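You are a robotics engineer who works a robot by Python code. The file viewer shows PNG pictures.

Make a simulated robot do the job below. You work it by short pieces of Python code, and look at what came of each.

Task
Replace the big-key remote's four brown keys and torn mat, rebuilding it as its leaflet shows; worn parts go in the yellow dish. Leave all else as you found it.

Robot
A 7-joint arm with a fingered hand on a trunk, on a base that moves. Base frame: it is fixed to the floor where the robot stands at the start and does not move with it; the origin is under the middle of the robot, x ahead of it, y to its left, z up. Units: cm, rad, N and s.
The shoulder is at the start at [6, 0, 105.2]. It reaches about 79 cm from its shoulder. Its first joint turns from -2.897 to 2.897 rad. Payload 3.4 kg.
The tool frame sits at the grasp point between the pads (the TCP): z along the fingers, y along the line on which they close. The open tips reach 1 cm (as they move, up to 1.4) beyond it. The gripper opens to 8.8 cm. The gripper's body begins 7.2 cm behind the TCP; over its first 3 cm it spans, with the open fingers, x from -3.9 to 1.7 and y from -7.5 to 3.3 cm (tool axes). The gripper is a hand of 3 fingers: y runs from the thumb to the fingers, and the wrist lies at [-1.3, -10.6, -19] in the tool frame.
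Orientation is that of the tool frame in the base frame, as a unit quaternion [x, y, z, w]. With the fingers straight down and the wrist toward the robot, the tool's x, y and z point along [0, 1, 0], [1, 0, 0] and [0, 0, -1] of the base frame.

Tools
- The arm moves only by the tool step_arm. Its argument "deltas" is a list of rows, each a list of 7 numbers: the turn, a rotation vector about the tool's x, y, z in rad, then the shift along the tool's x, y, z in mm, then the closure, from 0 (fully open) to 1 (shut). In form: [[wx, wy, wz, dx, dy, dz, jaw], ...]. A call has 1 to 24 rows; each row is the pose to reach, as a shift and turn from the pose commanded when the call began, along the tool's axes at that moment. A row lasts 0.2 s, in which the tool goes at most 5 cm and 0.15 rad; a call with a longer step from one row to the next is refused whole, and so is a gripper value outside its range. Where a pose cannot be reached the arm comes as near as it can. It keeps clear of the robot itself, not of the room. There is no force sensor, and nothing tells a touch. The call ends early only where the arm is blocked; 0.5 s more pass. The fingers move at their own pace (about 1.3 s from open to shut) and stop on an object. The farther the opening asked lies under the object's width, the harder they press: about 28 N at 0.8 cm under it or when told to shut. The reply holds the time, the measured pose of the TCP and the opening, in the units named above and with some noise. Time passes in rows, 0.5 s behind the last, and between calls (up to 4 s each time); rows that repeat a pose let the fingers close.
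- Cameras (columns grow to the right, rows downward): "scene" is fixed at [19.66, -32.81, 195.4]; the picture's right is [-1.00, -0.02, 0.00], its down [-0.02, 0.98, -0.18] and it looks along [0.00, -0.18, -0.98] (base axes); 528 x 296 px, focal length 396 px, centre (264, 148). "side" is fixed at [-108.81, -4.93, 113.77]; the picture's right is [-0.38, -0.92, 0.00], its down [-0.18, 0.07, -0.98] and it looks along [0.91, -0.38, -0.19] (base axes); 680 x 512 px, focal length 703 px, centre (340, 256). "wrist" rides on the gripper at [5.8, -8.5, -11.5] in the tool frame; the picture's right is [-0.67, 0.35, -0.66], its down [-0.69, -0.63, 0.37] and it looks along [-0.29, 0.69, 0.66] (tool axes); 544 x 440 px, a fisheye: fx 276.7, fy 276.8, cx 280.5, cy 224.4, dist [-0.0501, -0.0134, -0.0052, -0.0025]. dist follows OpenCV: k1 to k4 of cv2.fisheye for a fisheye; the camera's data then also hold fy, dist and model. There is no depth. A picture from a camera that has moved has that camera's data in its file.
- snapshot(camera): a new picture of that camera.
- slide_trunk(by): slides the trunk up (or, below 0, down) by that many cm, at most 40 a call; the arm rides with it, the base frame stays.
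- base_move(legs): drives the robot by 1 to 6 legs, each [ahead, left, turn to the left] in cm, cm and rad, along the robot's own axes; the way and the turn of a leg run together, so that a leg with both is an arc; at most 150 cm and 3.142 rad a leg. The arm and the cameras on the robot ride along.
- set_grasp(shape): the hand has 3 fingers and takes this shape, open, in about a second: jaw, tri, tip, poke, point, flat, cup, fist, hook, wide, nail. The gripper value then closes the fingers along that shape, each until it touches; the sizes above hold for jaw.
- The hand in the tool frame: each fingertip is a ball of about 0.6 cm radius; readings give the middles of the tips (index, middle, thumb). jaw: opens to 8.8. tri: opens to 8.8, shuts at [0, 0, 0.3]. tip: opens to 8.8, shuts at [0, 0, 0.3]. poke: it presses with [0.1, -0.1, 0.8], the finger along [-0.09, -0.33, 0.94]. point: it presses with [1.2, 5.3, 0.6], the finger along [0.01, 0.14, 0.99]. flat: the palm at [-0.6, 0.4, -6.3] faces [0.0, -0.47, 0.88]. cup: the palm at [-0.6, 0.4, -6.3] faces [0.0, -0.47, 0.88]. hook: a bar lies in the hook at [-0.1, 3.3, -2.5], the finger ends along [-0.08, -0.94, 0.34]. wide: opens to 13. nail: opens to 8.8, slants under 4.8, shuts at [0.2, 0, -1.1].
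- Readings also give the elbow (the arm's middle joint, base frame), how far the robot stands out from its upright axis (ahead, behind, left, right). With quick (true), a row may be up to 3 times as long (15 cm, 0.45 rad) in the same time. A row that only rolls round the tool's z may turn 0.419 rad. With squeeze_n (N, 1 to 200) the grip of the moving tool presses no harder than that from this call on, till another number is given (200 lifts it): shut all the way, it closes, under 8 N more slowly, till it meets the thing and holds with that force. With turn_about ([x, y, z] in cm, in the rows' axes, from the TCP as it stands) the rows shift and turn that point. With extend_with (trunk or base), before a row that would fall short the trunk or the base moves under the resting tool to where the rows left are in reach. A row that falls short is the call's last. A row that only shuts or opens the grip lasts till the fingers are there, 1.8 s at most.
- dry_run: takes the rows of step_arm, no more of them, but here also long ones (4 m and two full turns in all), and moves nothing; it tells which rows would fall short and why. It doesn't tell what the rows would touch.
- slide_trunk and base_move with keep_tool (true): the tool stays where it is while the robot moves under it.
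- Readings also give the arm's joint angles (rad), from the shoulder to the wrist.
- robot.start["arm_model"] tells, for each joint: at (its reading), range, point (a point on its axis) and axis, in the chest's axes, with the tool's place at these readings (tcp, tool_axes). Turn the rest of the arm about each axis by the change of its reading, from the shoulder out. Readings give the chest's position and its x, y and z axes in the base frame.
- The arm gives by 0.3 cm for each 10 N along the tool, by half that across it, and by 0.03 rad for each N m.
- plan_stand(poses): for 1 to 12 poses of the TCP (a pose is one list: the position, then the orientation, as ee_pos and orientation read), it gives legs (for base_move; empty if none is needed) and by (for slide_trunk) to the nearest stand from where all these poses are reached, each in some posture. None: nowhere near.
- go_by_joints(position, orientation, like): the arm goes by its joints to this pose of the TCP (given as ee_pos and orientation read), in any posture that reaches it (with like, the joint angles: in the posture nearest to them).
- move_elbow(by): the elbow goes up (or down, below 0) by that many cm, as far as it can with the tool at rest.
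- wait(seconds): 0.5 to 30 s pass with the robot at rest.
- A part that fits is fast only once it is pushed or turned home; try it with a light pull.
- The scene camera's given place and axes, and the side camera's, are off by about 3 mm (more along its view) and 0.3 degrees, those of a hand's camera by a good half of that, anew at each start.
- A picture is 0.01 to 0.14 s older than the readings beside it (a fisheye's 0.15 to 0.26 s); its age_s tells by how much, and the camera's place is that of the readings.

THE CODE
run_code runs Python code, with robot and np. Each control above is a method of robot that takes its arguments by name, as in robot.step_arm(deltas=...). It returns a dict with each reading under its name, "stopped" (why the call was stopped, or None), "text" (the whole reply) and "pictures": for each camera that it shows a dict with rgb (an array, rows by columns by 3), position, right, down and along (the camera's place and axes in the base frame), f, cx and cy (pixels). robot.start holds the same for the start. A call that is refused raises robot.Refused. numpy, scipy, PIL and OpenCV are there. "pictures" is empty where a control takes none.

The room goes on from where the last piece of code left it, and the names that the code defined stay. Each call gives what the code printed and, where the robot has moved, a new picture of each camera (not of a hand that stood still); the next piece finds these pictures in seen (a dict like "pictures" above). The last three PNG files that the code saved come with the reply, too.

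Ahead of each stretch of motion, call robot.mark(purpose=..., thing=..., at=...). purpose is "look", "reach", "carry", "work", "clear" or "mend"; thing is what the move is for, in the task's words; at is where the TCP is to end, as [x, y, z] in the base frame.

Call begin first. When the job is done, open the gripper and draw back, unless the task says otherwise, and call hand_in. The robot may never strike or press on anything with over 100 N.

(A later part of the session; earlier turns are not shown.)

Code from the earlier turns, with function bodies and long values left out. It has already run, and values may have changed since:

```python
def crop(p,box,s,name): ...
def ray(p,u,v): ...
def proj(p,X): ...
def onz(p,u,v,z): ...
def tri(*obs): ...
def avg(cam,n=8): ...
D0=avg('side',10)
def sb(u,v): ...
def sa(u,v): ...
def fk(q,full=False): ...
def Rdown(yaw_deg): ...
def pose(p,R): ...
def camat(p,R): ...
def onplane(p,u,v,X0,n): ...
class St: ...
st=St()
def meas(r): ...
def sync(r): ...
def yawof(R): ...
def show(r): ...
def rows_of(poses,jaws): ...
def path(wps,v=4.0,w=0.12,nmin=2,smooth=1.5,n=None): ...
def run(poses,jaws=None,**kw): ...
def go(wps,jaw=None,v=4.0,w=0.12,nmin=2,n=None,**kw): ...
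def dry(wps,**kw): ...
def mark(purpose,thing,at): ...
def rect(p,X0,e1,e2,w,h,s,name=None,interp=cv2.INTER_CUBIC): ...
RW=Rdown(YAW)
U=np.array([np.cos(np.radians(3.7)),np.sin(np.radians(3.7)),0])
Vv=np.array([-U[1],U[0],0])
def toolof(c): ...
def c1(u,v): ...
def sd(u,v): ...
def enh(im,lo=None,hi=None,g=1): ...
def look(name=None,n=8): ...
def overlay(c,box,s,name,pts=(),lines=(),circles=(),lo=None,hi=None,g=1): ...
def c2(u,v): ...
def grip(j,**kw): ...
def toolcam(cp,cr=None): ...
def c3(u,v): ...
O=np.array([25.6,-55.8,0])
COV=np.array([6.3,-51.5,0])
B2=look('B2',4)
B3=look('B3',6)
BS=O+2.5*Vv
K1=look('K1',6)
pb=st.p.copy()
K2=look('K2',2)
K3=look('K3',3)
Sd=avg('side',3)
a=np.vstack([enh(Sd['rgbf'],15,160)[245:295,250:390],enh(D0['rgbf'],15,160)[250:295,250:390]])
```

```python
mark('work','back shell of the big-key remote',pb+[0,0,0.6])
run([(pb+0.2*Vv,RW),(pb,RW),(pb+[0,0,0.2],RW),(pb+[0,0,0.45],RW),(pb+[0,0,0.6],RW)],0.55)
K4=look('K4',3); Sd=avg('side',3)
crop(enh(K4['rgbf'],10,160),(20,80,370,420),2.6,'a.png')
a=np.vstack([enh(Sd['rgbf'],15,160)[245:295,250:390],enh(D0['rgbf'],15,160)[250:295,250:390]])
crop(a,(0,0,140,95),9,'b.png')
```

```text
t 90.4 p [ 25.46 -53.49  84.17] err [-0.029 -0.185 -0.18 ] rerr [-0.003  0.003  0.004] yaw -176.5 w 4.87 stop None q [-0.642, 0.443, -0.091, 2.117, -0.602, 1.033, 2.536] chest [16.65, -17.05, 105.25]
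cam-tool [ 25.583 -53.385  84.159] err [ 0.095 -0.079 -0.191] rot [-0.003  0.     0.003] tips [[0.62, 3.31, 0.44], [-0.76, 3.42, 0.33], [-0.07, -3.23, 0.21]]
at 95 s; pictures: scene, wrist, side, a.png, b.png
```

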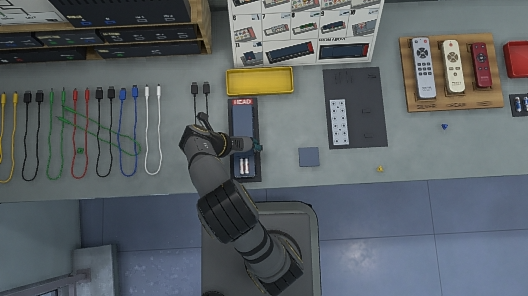

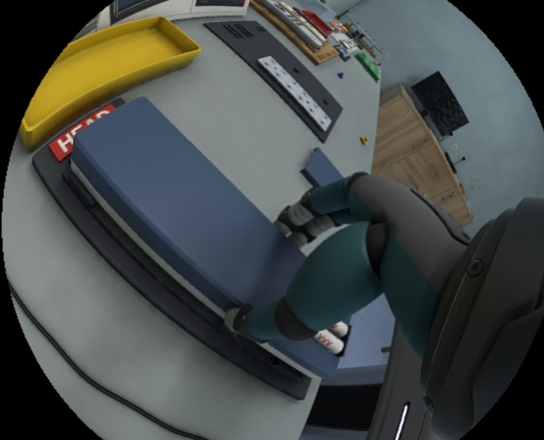

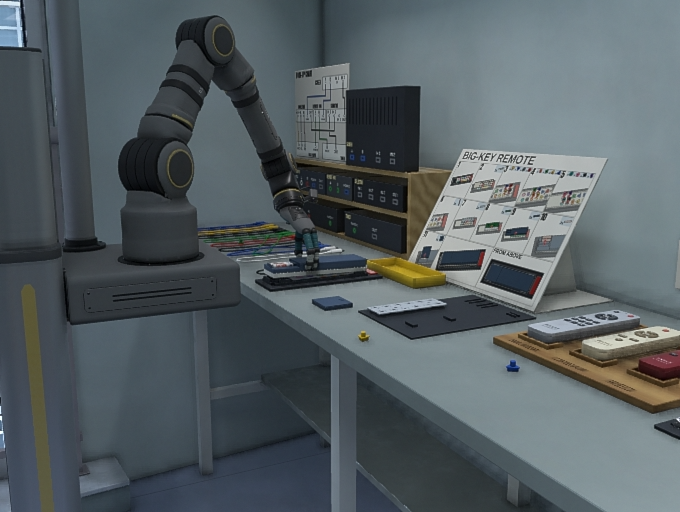

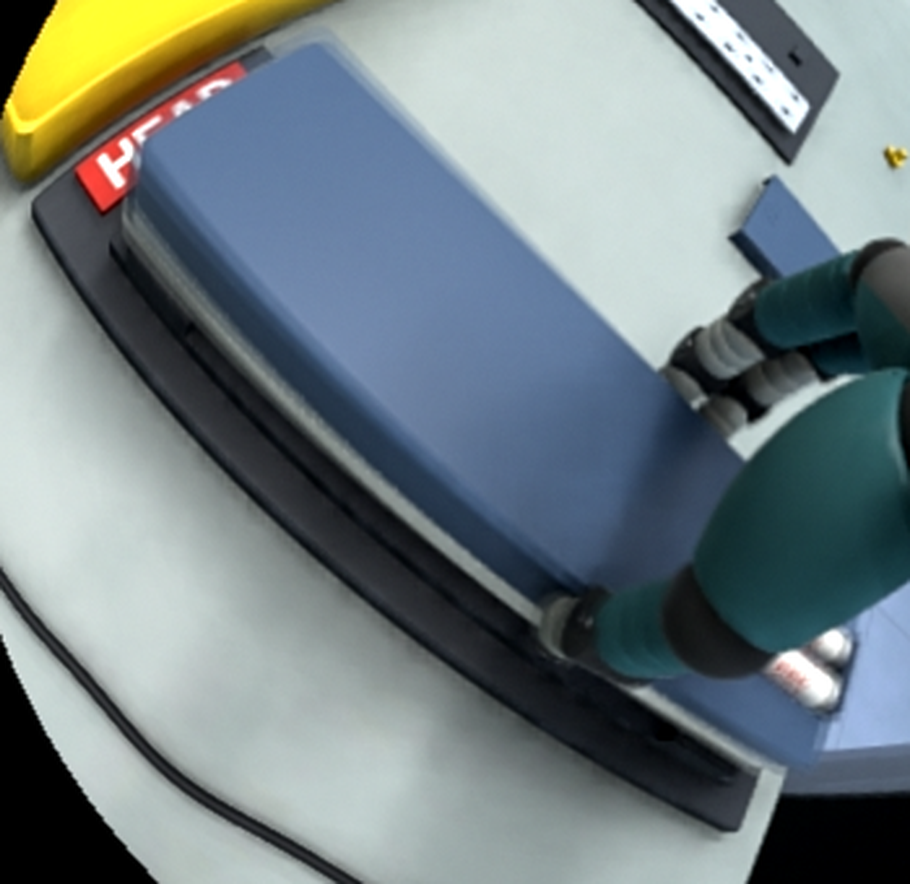

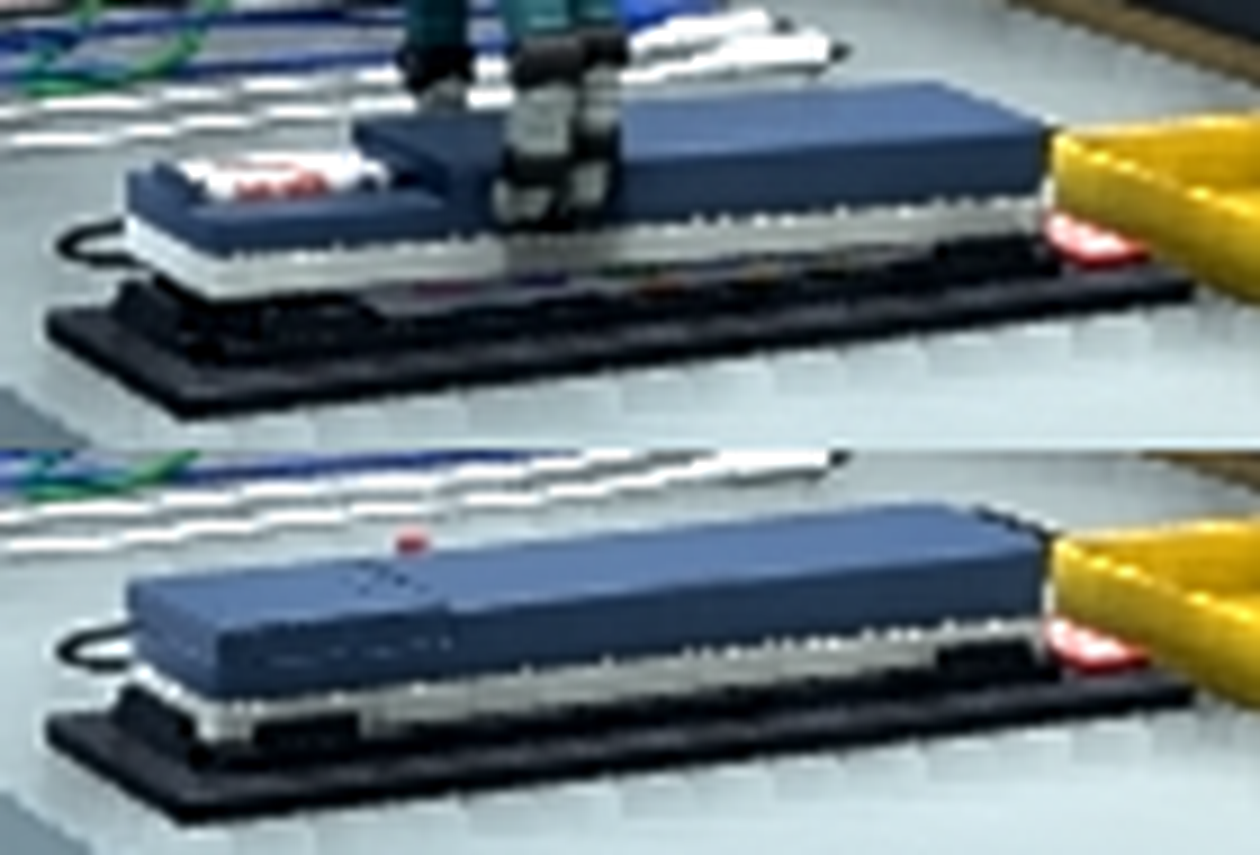

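```python
mark('work','back shell of the big-key remote',pb-0.7*U)
pb=pb+[-0.05,0.05,0]
run([(pb+[0,0,0.35],RW),(pb+[0,0,0.1],RW),(pb+[0,0,-0.1],RW),(pb-0.2*U+[0,0,-0.1],RW),(pb-0.45*U+[0,0,-0.1],RW),(pb-0.7*U+[0,0,-0.1],RW)],0.7,squeeze_n=200)
K5=look('K5',2); Sd=avg('side',2)
crop(enh(K5['rgbf'],10,160),(20,80,370,420),2.6,'a.png')
a=np.vstack([enh(Sd['rgbf'],15,160)[245:295,250:390],enh(D0['rgbf'],15,160)[250:295,250:390]])
crop(a,(0,0,140,95),9,'b.png')
```

```text
t 98.1 p [ 25.07 -53.32  83.38] err [ 0.33 -0.02 -0.27] rerr [0.001 0.004 0.001] yaw -176.4 w 4.39 stop None q [-0.635, 0.454, -0.099, 2.131, -0.614, 1.0, 2.541] chest [16.71, -17.19, 105.06]
cam-tool [ 25.095 -53.188  83.423] err [ 0.355  0.112 -0.227] rot [0.002 0.002 0.003] tips [[0.47, 3.15, 0.29], [-0.89, 3.08, 0.33], [0.03, -3.33, 0.27]]
at 99 s; pictures: scene, wrist, side, a.png, b.png
```

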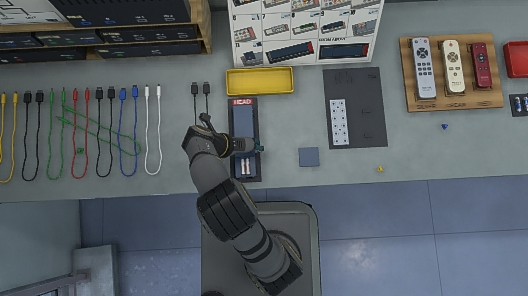

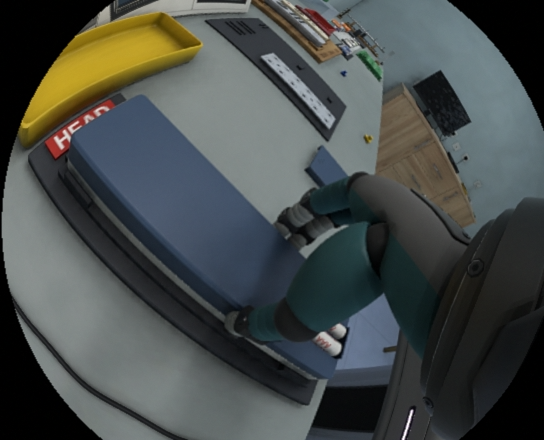

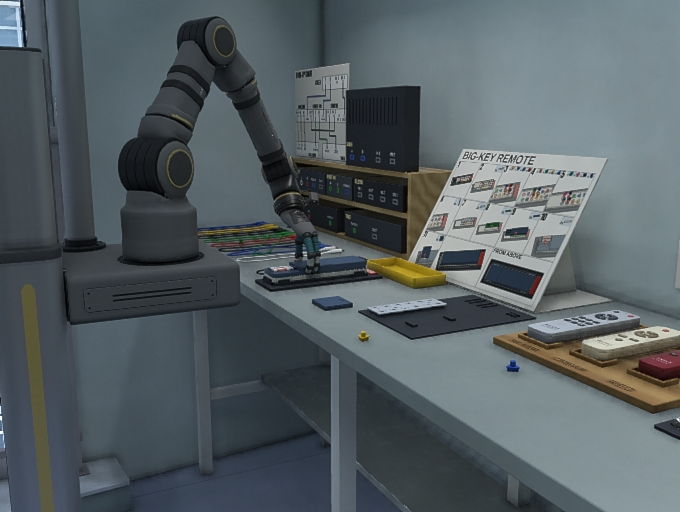

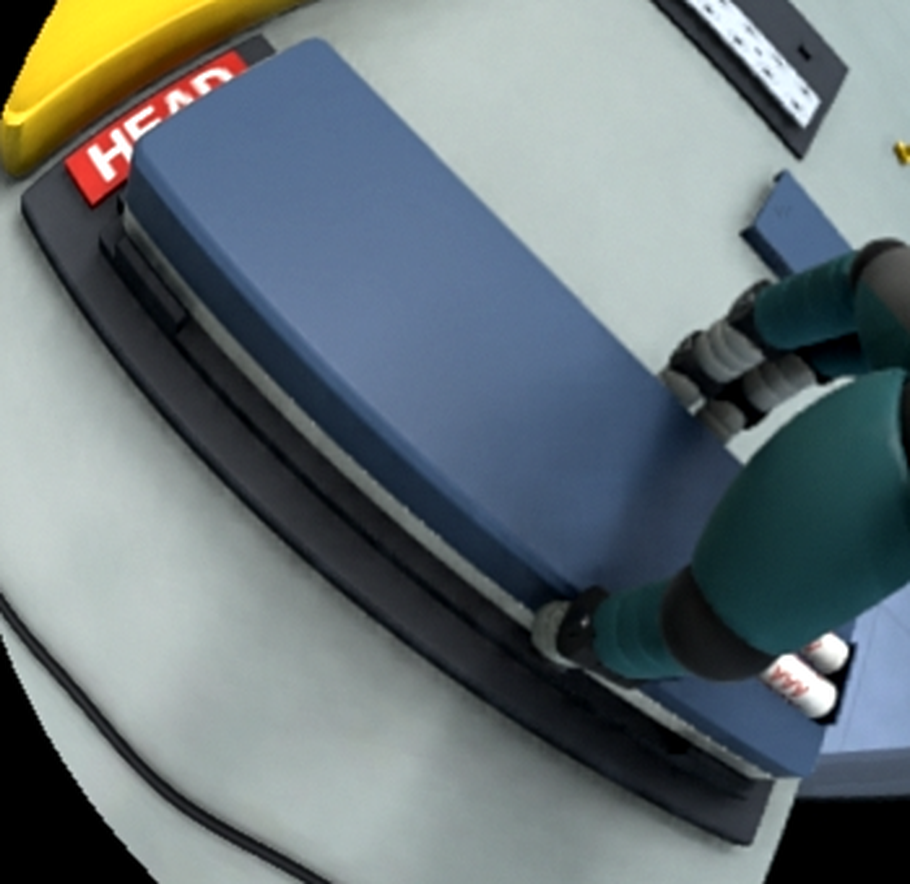

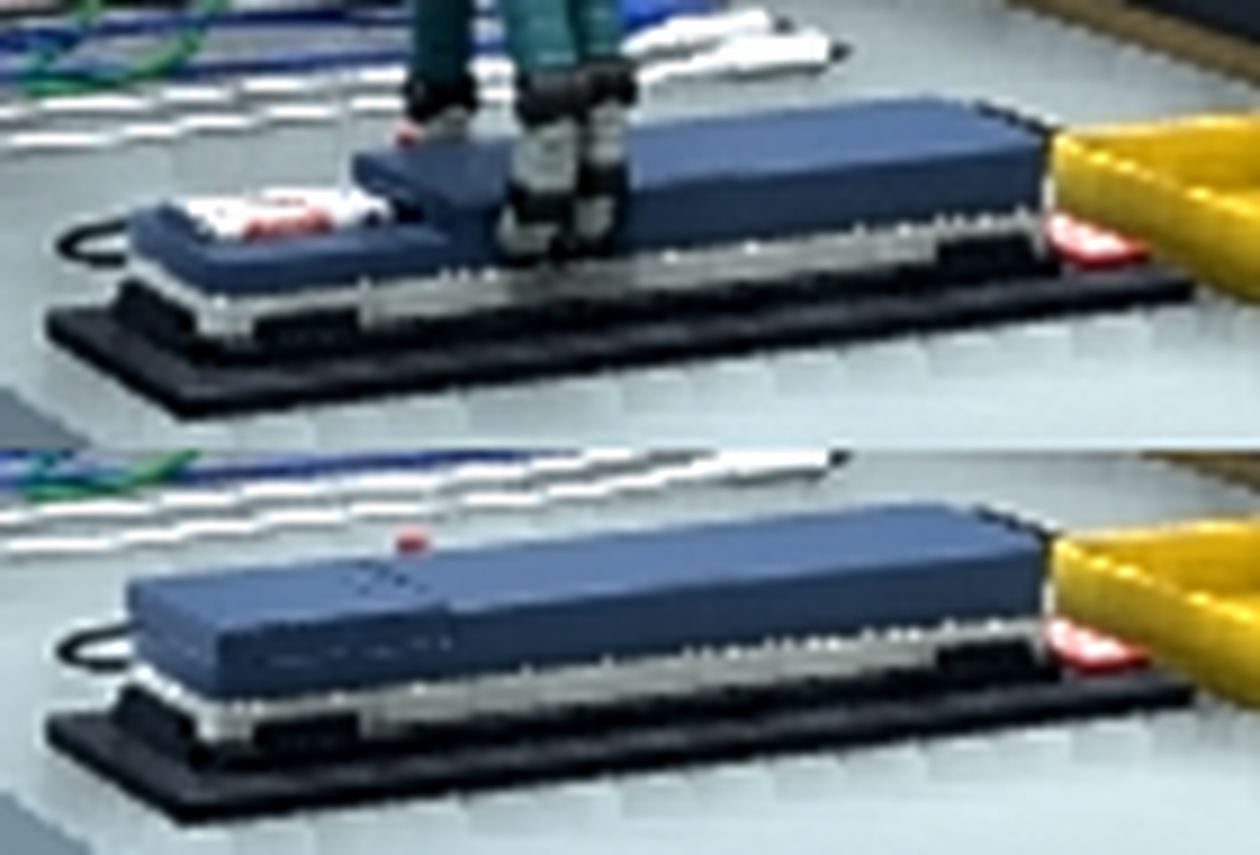

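```python
mark('work','back shell of the big-key remote',pb-0.85*U+[0,0,0.5])
run([(pb-0.85*U+[0,0,0.05],RW),(pb-0.85*U+[0,0,0.2],RW),(pb-0.85*U+[0,0,0.35],RW),(pb-0.85*U+[0,0,0.5],RW)],0.7)
K6=look('K6',2); Sd=avg('side',2)
crop(enh(K6['rgbf'],10,160),(20,80,370,420),2.6,'a.png')
a=np.vstack([enh(Sd['rgbf'],15,160)[245:295,250:390],enh(D0['rgbf'],15,160)[250:295,250:390]])
crop(a,(0,0,140,95),9,'b.png')
```

```text
t 99.7 p [ 24.94 -53.33  83.77] err [ 0.35 -0.02 -0.48] rerr [ 0.01   0.002 -0.   ] yaw -176.3 w 4.4 stop None q [-0.63, 0.438, -0.099, 2.138, -0.609, 1.0, 2.529] chest [16.7, -17.21, 105.06]
cam-tool [ 25.013 -53.281  83.82 ] err [ 0.423  0.029 -0.43 ] rot [0.008 0.001 0.004] tips [[0.47, 3.03, 0.44], [-0.9, 3.15, 0.36], [0.05, -3.38, 0.28]]
at 100 s; pictures: scene, wrist, side, a.png, b.png
```

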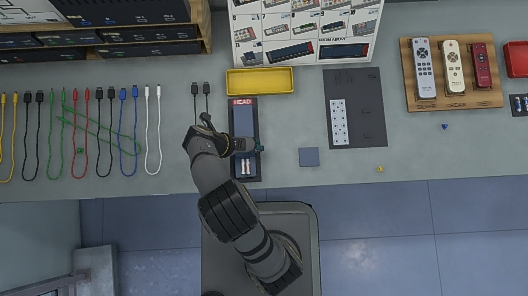

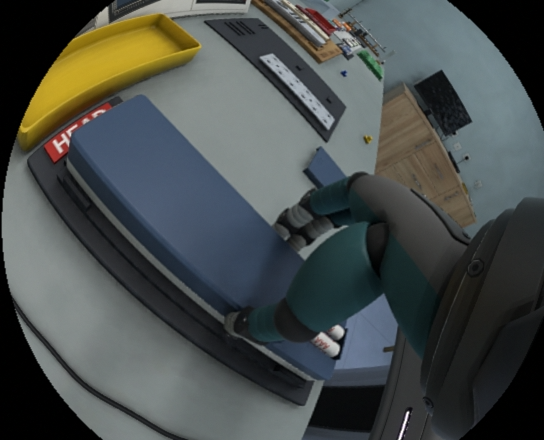

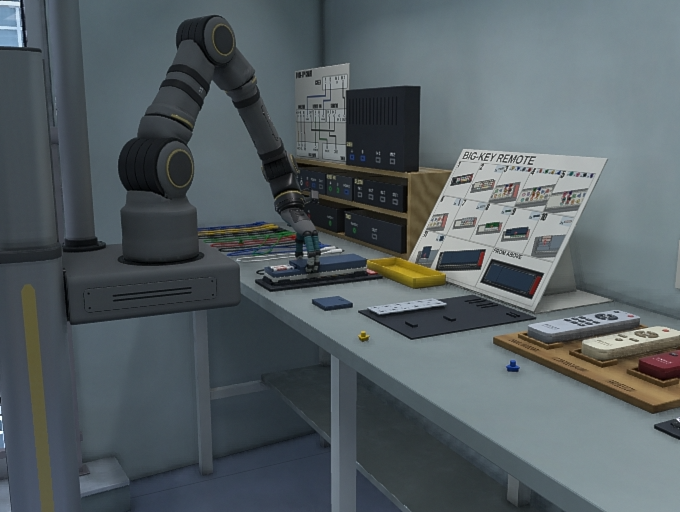

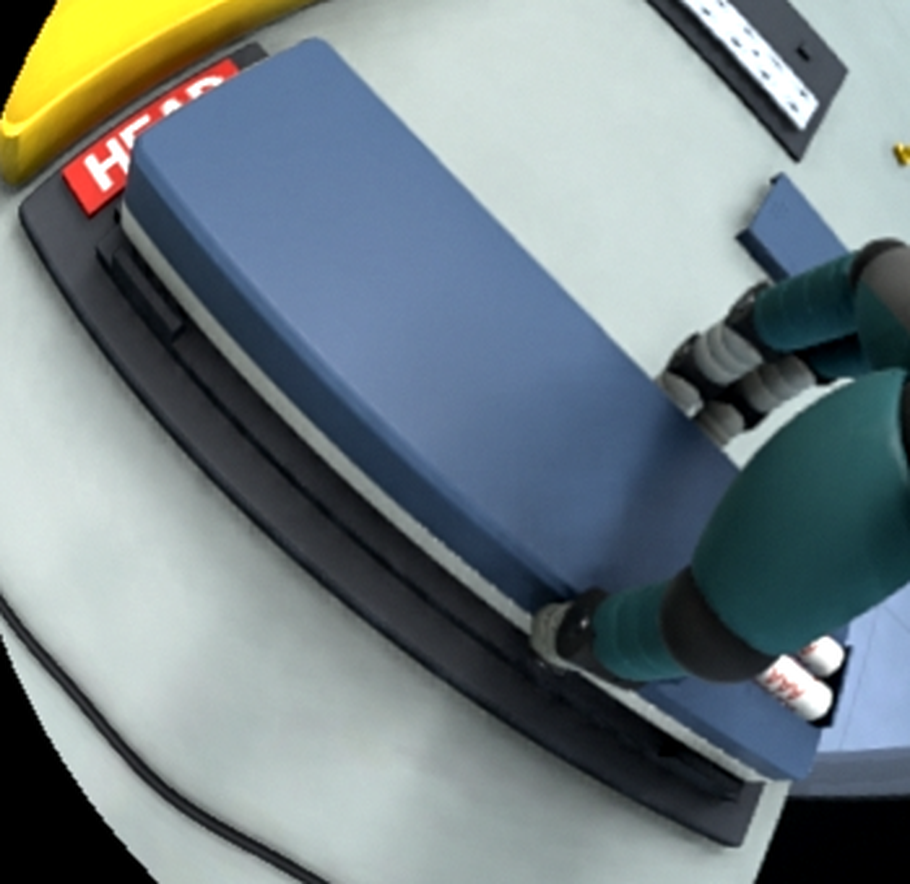

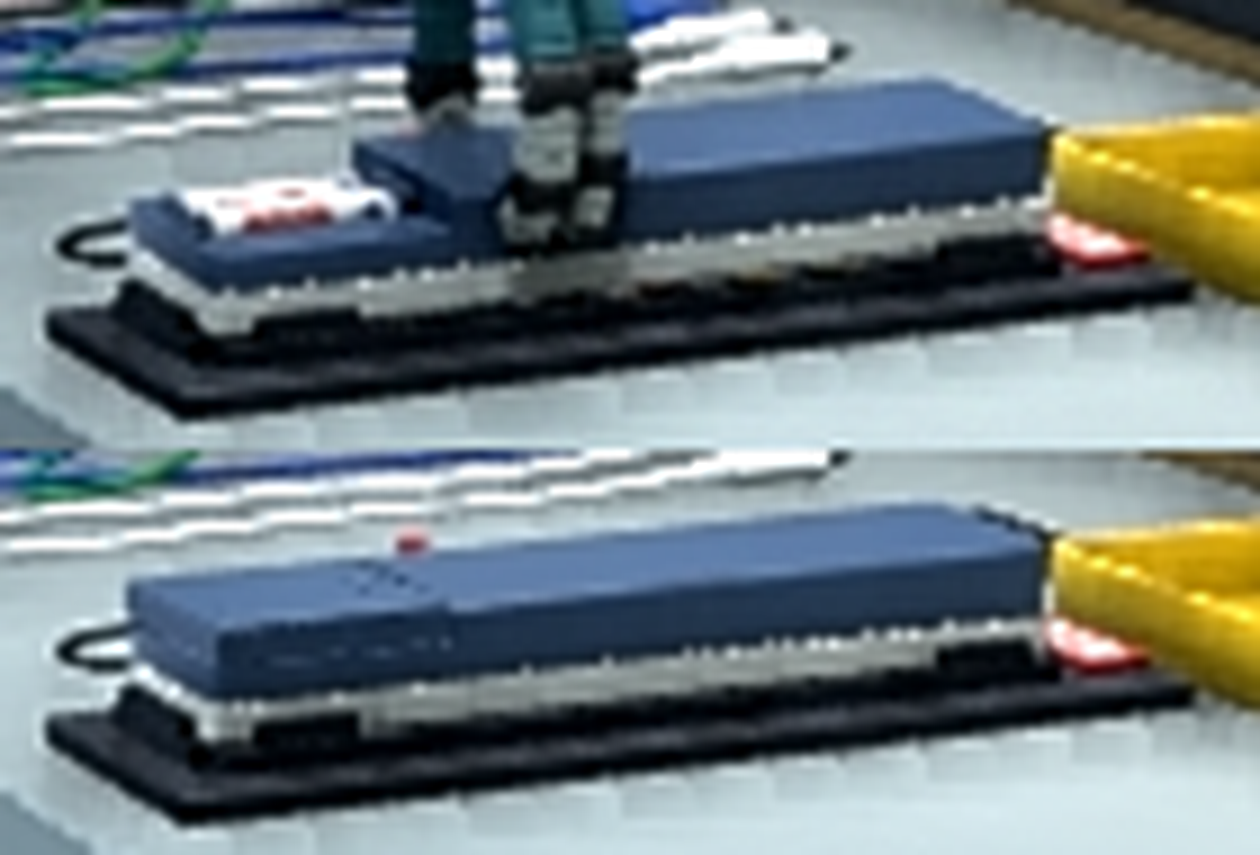

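```python
mark('work','big-key remote pressed home in its cradle',pb+[0,0,-0.9])
run([(pb-0.55*U+[0,0,0.25],RW),(pb-0.2*U+[0,0,0.05],RW),(pb+[0,0,-0.1],RW),(pb+[0,0,-0.5],RW),(pb+[0,0,-0.95],RW)],0.7)
K7=look('K7',1)
mark('work','back shell of the big-key remote',pb+[0,0,0.7])
run([(pb+[0,0,-0.5],RW),(pb+[0,0,0],RW),(pb+[0,0,0.35],RW),(pb+[0,0,0.7],RW)],0.7)
K8=look('K8',1); Sd=avg('side',1)
crop(enh(K7['rgbf'],10,160),(20,80,370,420),2.6,'c.png')
crop(enh(K8['rgbf'],10,160),(20,80,370,420),2.6,'a.png')
a=np.vstack([enh(Sd['rgbf'],15,160)[245:295,250:390],enh(D0['rgbf'],15,160)[250:295,250:390]])
crop(a,(0,0,140,95),9,'b.png')
```

```text
t 101.8 p [ 25.31 -53.4   83.31] err [-0.129 -0.145  0.51 ] rerr [-0.004  0.004  0.002] yaw -176.4 w 4.17 stop None q [-0.646, 0.475, -0.096, 2.114, -0.611, 1.009, 2.555] chest [16.49, -16.9, 105.14]
cam-tool [ 25.494 -53.274  83.21 ] err [ 0.055 -0.019  0.41 ] rot [-0.005  0.004  0.003] tips [[0.43, 2.94, 0.31], [-0.88, 3.09, 0.29], [0.03, -3.02, 0.29]]
t 104.3 p [ 25.36 -53.16  84.3 ] err [-0.079  0.095 -0.15 ] rerr [-0.004  0.001 -0.002] yaw -176.2 w 4.03 stop None q [-0.646, 0.438, -0.096, 2.122, -0.604, 1.031, 2.531] chest [16.6, -17.12, 105.28]
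cam-tool [ 25.38  -53.349  84.304] err [-0.058 -0.094 -0.146] rot [-0.004 -0.001  0.005] tips [[0.43, 2.94, 0.31], [-1.03, 3.12, 0.38], [0.02, -3.1, 0.28]]
at 105 s; pictures: scene, wrist, side, c.png, a.png, b.png
```

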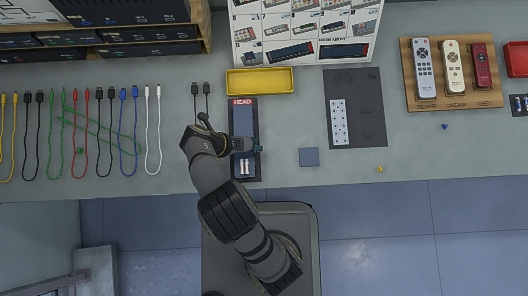

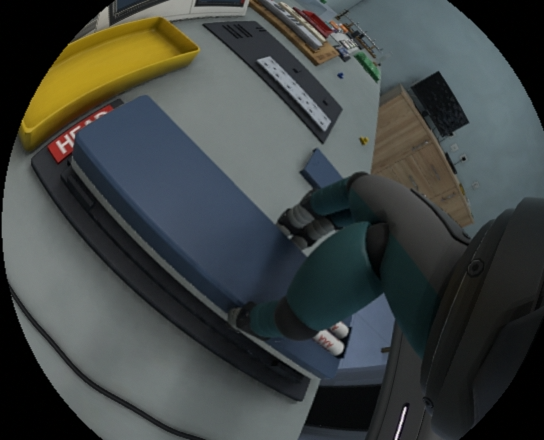

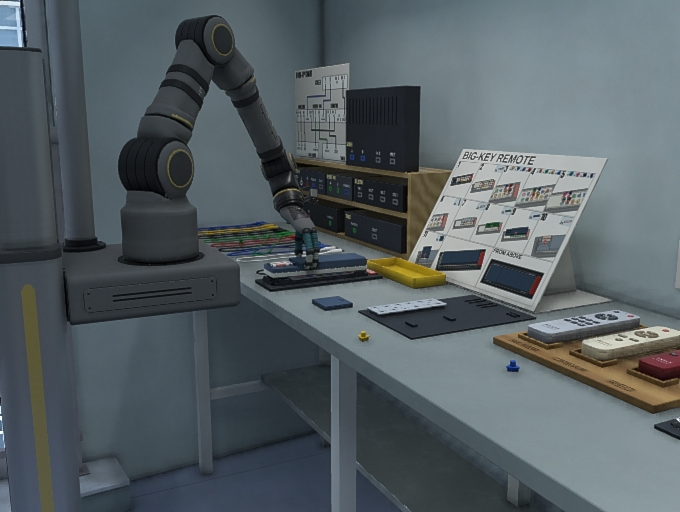

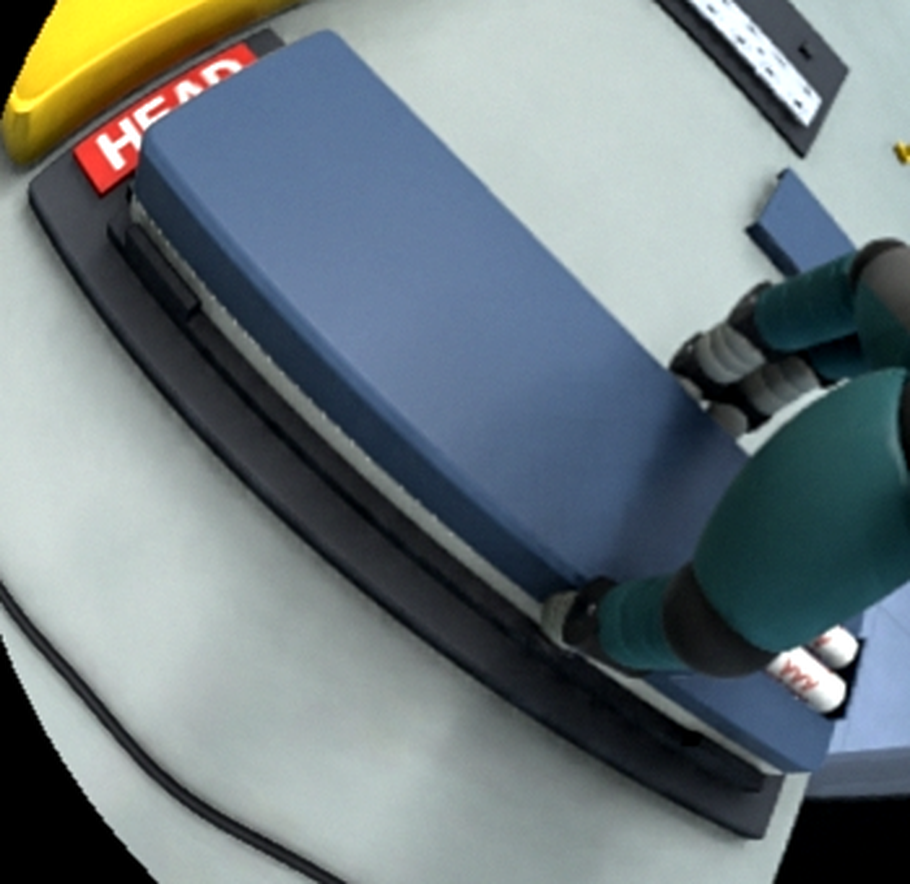

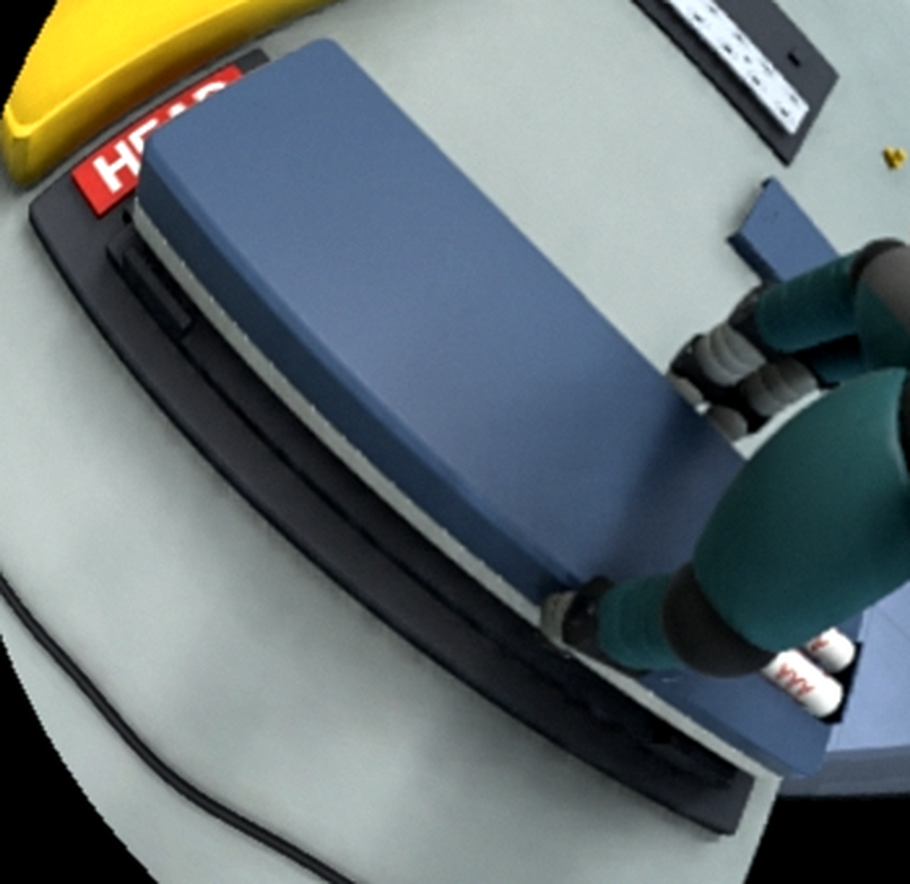

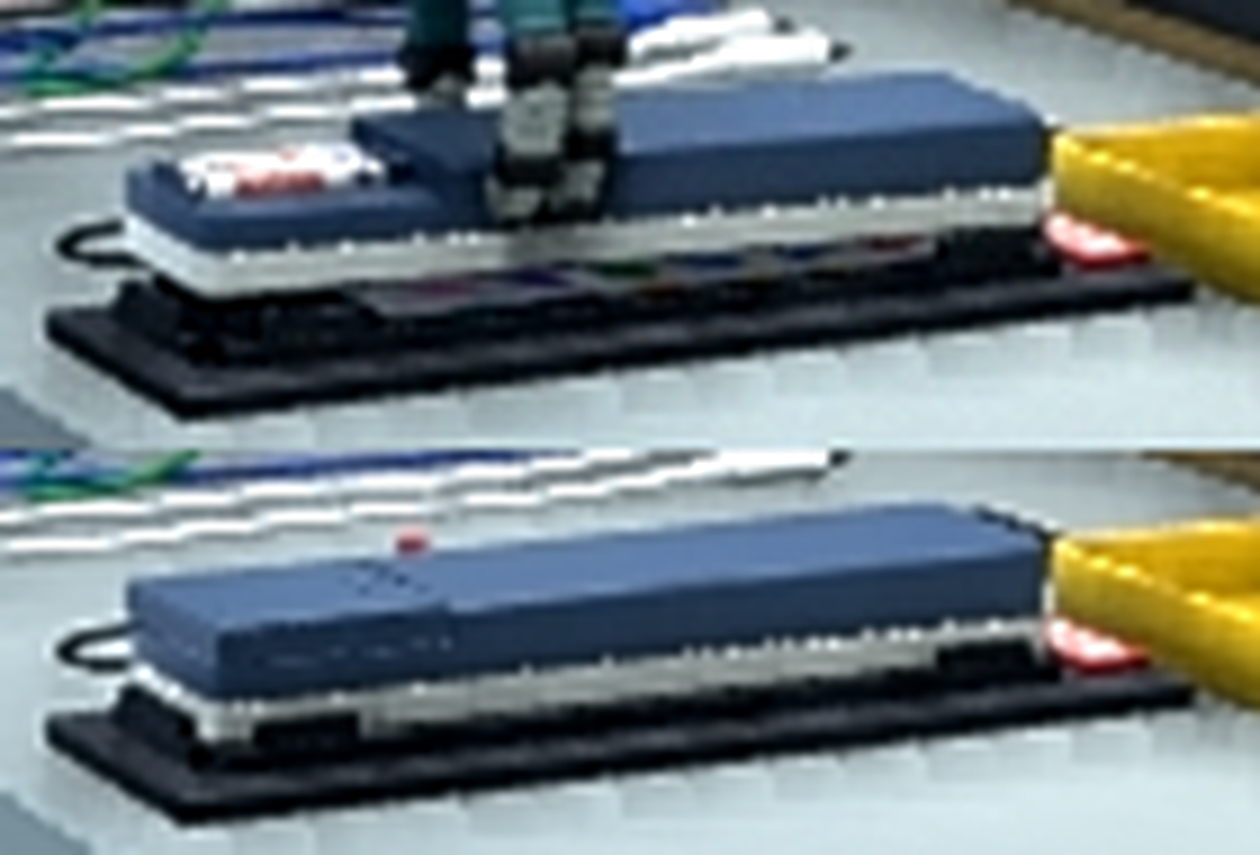

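```python
mark('work','big-key remote lifted clear of its cradle',pb+[0,0,2.3])
go([(pb+[0,0,2.3],None)],n=3)
K9=look('K9',2); Sd=avg('side',3)
crop(enh(K9['rgbf'],10,120,0.8),(20,80,370,420),3.4,'a.png')
crop(enh(Sd['rgbf'],10,140,0.8),(250,235,390,295),10,'b.png')
```

```text
t 106.2 p [ 25.38 -53.29  85.9 ] err [-0.059 -0.035 -0.15 ] rerr [-0.001 -0.001 -0.002] yaw -176.2 w 4.03 stop None q [-0.644, 0.389, -0.096, 2.122, -0.592, 1.073, 2.503] chest [16.59, -17.13, 105.28]
cam-tool [ 25.35  -53.294  85.863] err [-0.088 -0.039 -0.187] rot [-0.003 -0.     0.005] tips [[0.43, 2.94, 0.31], [-1.03, 3.12, 0.38], [0.02, -3.1, 0.28]]
at 110 s; pictures: scene, wrist, side, a.png, b.png
```

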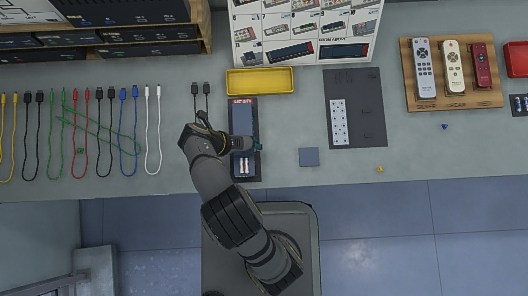

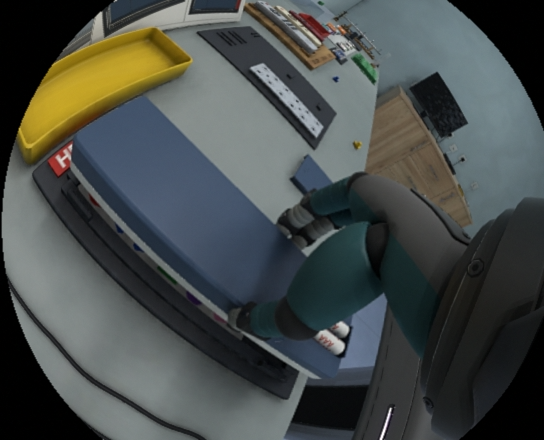

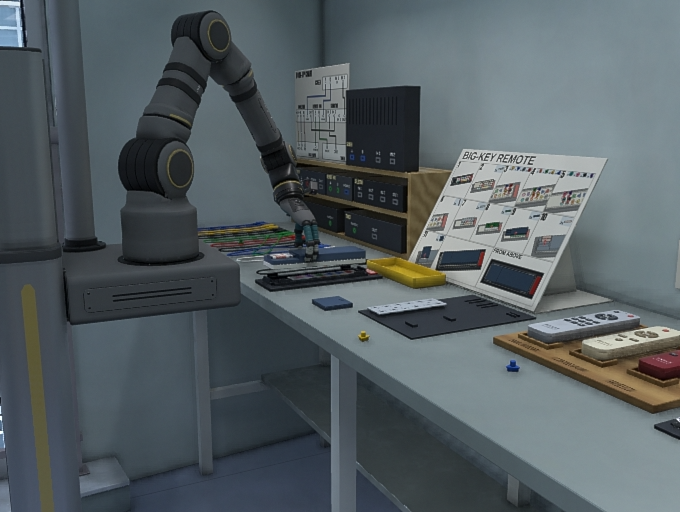

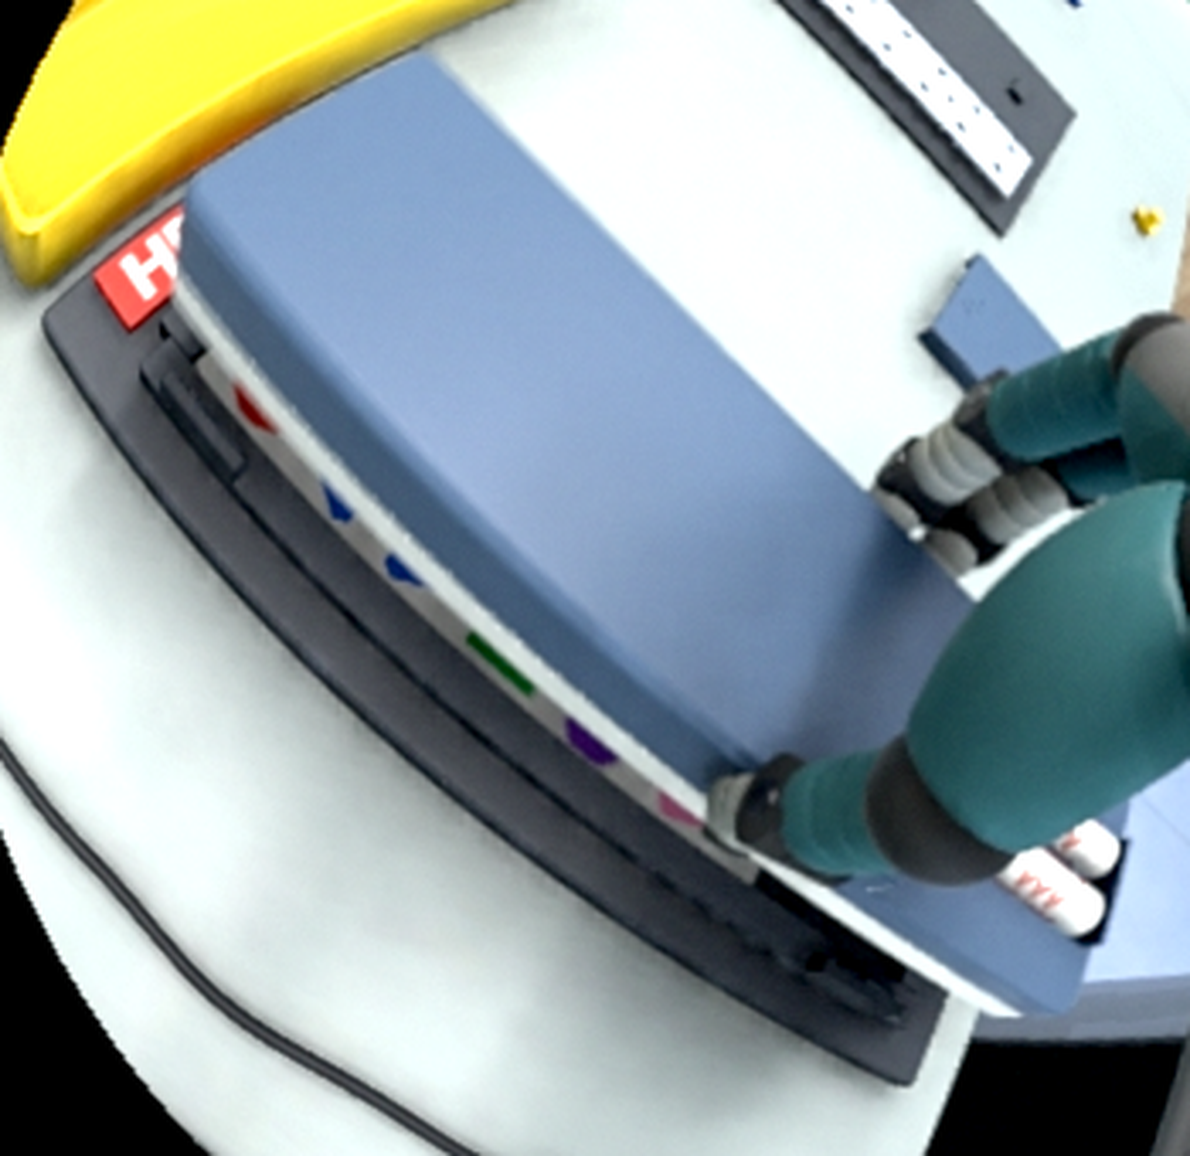

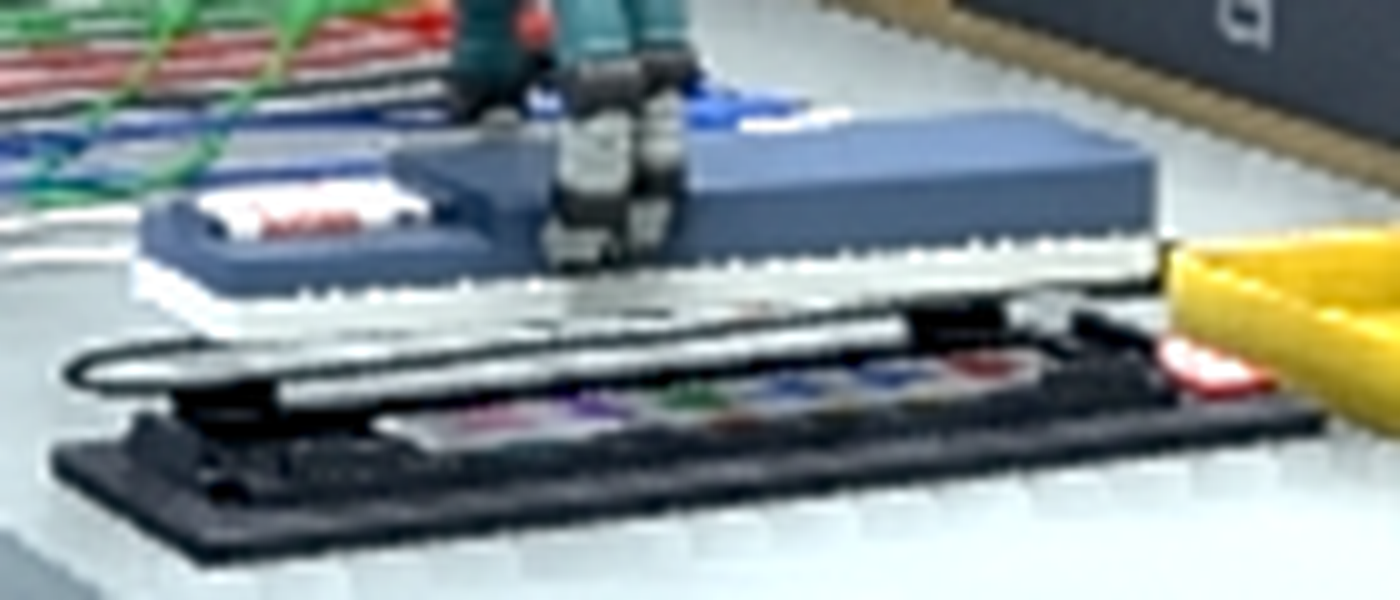

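```python
mark('carry','big-key remote back into its cradle',pb+[0,0,-0.2])
go([(pb+[0,0,-0.25],None)],n=6)
K10=look('K10',1); Sd=avg('side',2)
crop(enh(K10['rgbf'],10,160),(20,80,370,420),2.6,'a.png')
a=np.vstack([enh(Sd['rgbf'],15,160)[245:295,250:390],enh(D0['rgbf'],15,160)[250:295,250:390]])
crop(a,(0,0,140,95),9,'b.png')
```

```text
t 112.0 p [ 25.25 -53.33  83.53] err [-0.189 -0.075  0.03 ] rerr [-0.004  0.001  0.001] yaw -176.4 w 3.97 stop None q [-0.648, 0.461, -0.099, 2.117, -0.607, 1.014, 2.543] chest [16.58, -17.11, 105.3]
cam-tool [ 25.458 -53.332  83.369] err [ 0.019 -0.077 -0.131] rot [-0.003  0.     0.006] tips [[0.43, 2.94, 0.31], [-0.92, 3.09, 0.37], [0.02, -3.1, 0.28]]
at 115 s; pictures: scene, wrist, side, a.png, b.png
```

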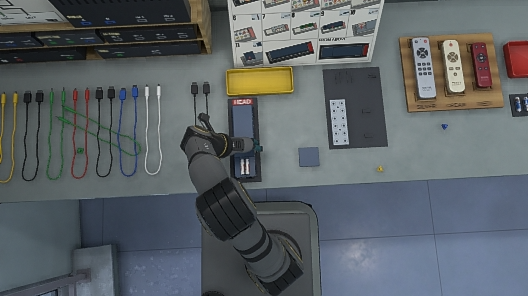

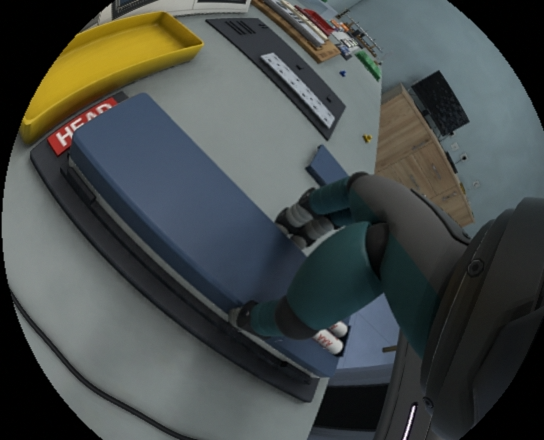

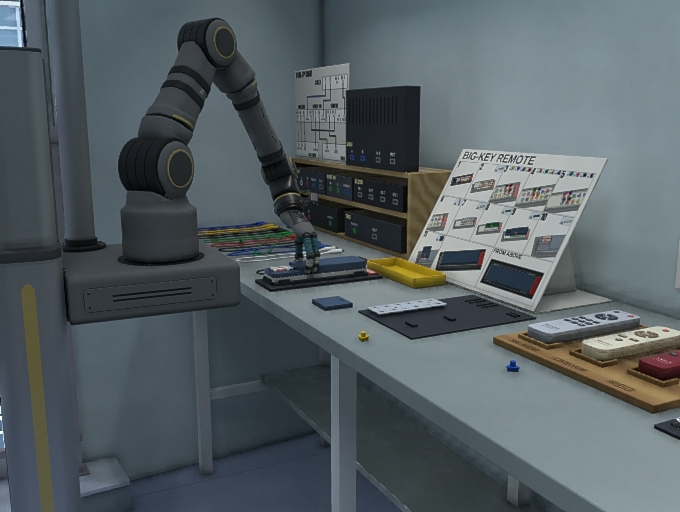

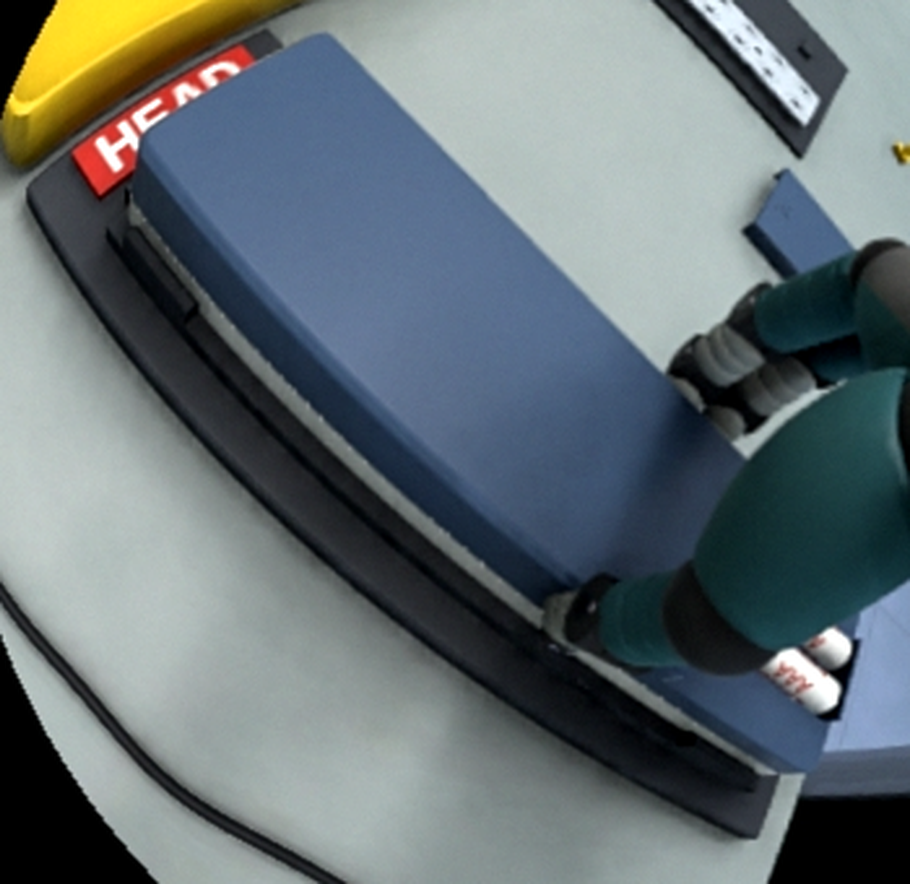

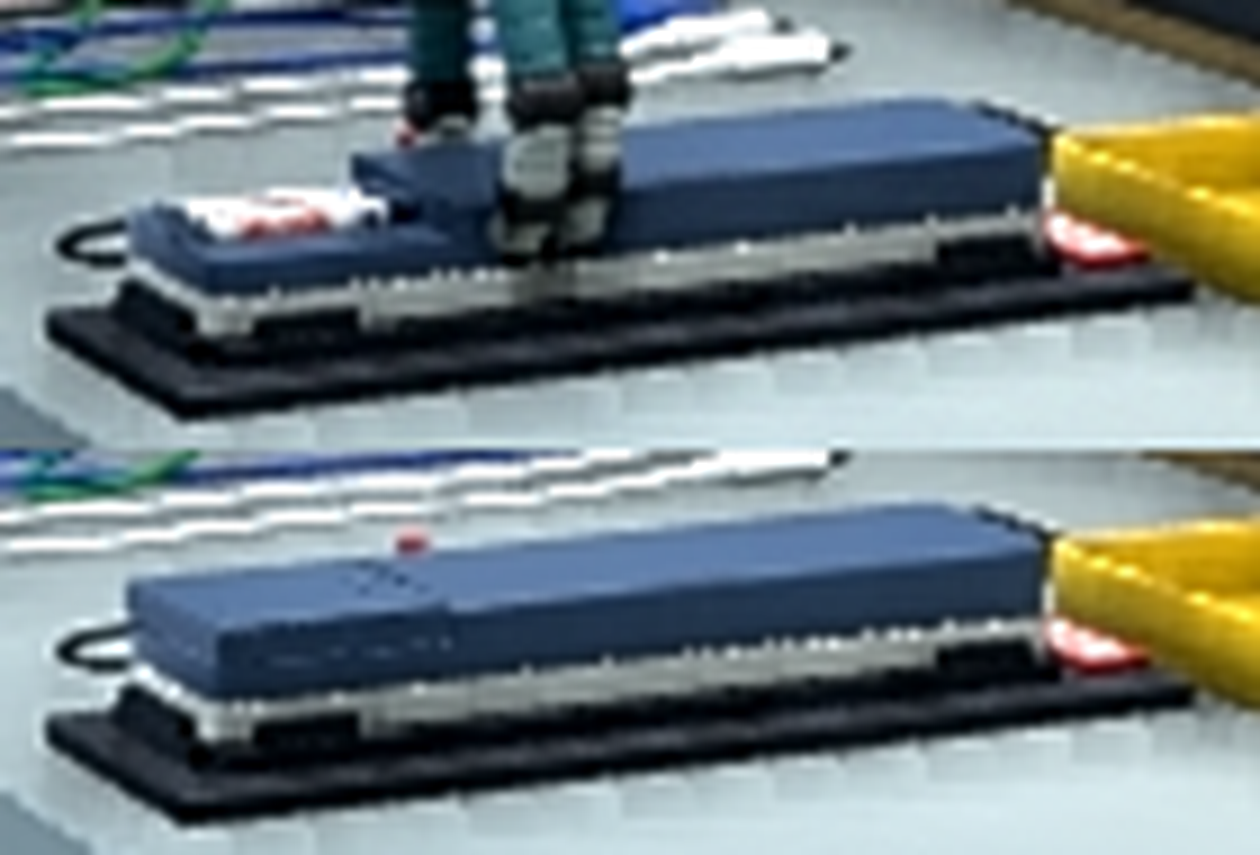

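```python
mark('work','big-key remote pressed home in its cradle',pb+[0,0,-1.05])
run([(pb+[0,0,-0.65],RW),(pb+[0,0,-1.05],RW),(pb+[0,0,-1.05],RW),(pb+[0,0,-0.6],RW),(pb+[0,0,-0.2],RW)],0.7)
grip(0.25)
pc=pb-2.0*Vv+[0,0,0.15]
mark('reach','back shell of the big-key remote',pc)
go([(pc,None)],n=2)
grip(0.55,squeeze_n=18)
mark('work','back shell of the big-key remote',pc-0.5*Vv)
go([(pc-0.5*Vv,None)],n=3)
K11=look('K11',1); Sd=avg('side',2)
crop(enh(K11['rgbf'],10,160),(20,80,370,420),2.6,'a.png')
a=np.vstack([enh(Sd['rgbf'],15,160)[245:295,250:390],enh(D0['rgbf'],15,160)[250:295,250:390]])
crop(a,(0,0,140,95),9,'b.png')
```

```text
t 117.3 p [ 25.26 -53.33  83.35] err [-0.179 -0.075 -0.2  ] rerr [-0.004  0.001 -0.002] yaw -176.2 w 3.8 stop None q [-0.649, 0.466, -0.103, 2.121, -0.609, 1.007, 2.546] chest [16.59, -17.14, 105.27]
t 119.0 p [ 25.35 -53.33  83.42] err [-0.089 -0.075 -0.13 ] rerr [-0.004  0.001  0.001] yaw -176.4 w 6.71 stop None q [-0.649, 0.464, -0.101, 2.122, -0.607, 1.009, 2.545] chest [16.59, -17.12, 105.28]
t 119.8 p [ 25.54 -55.37  83.68] err [-0.028 -0.119 -0.22 ] rerr [-0.003 -0.     0.001] yaw -176.4 w 6.71 stop None q [-0.625, 0.501, -0.11, 2.042, -0.6, 1.031, 2.496] chest [16.59, -17.13, 105.28]
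t 120.9 p [ 25.56 -55.35  83.69] err [-0.008 -0.099 -0.21 ] rerr [-0.004  0.001  0.001] yaw -176.4 w 5.21 stop None q [-0.627, 0.499, -0.11, 2.042, -0.6, 1.031, 2.498] chest [16.59, -17.12, 105.28]
t 122.3 p [ 25.39 -55.57  83.74] err [-0.21  0.18 -0.16] rerr [-0.003 -0.003  0.004] yaw -176.5 w 5.09 stop None q [-0.621, 0.508, -0.112, 2.028, -0.599, 1.037, 2.489] chest [16.63, -16.98, 105.24]
cam-tool [ 25.501 -55.553  83.672] err [-0.099  0.197 -0.228] rot [-0.005 -0.001  0.009] tips [[0.56, 3.09, 0.44], [-0.94, 3.3, 0.36], [-0.13, -3.23, 0.28]]
at 125 s; pictures: scene, wrist, side, a.png, b.png
```

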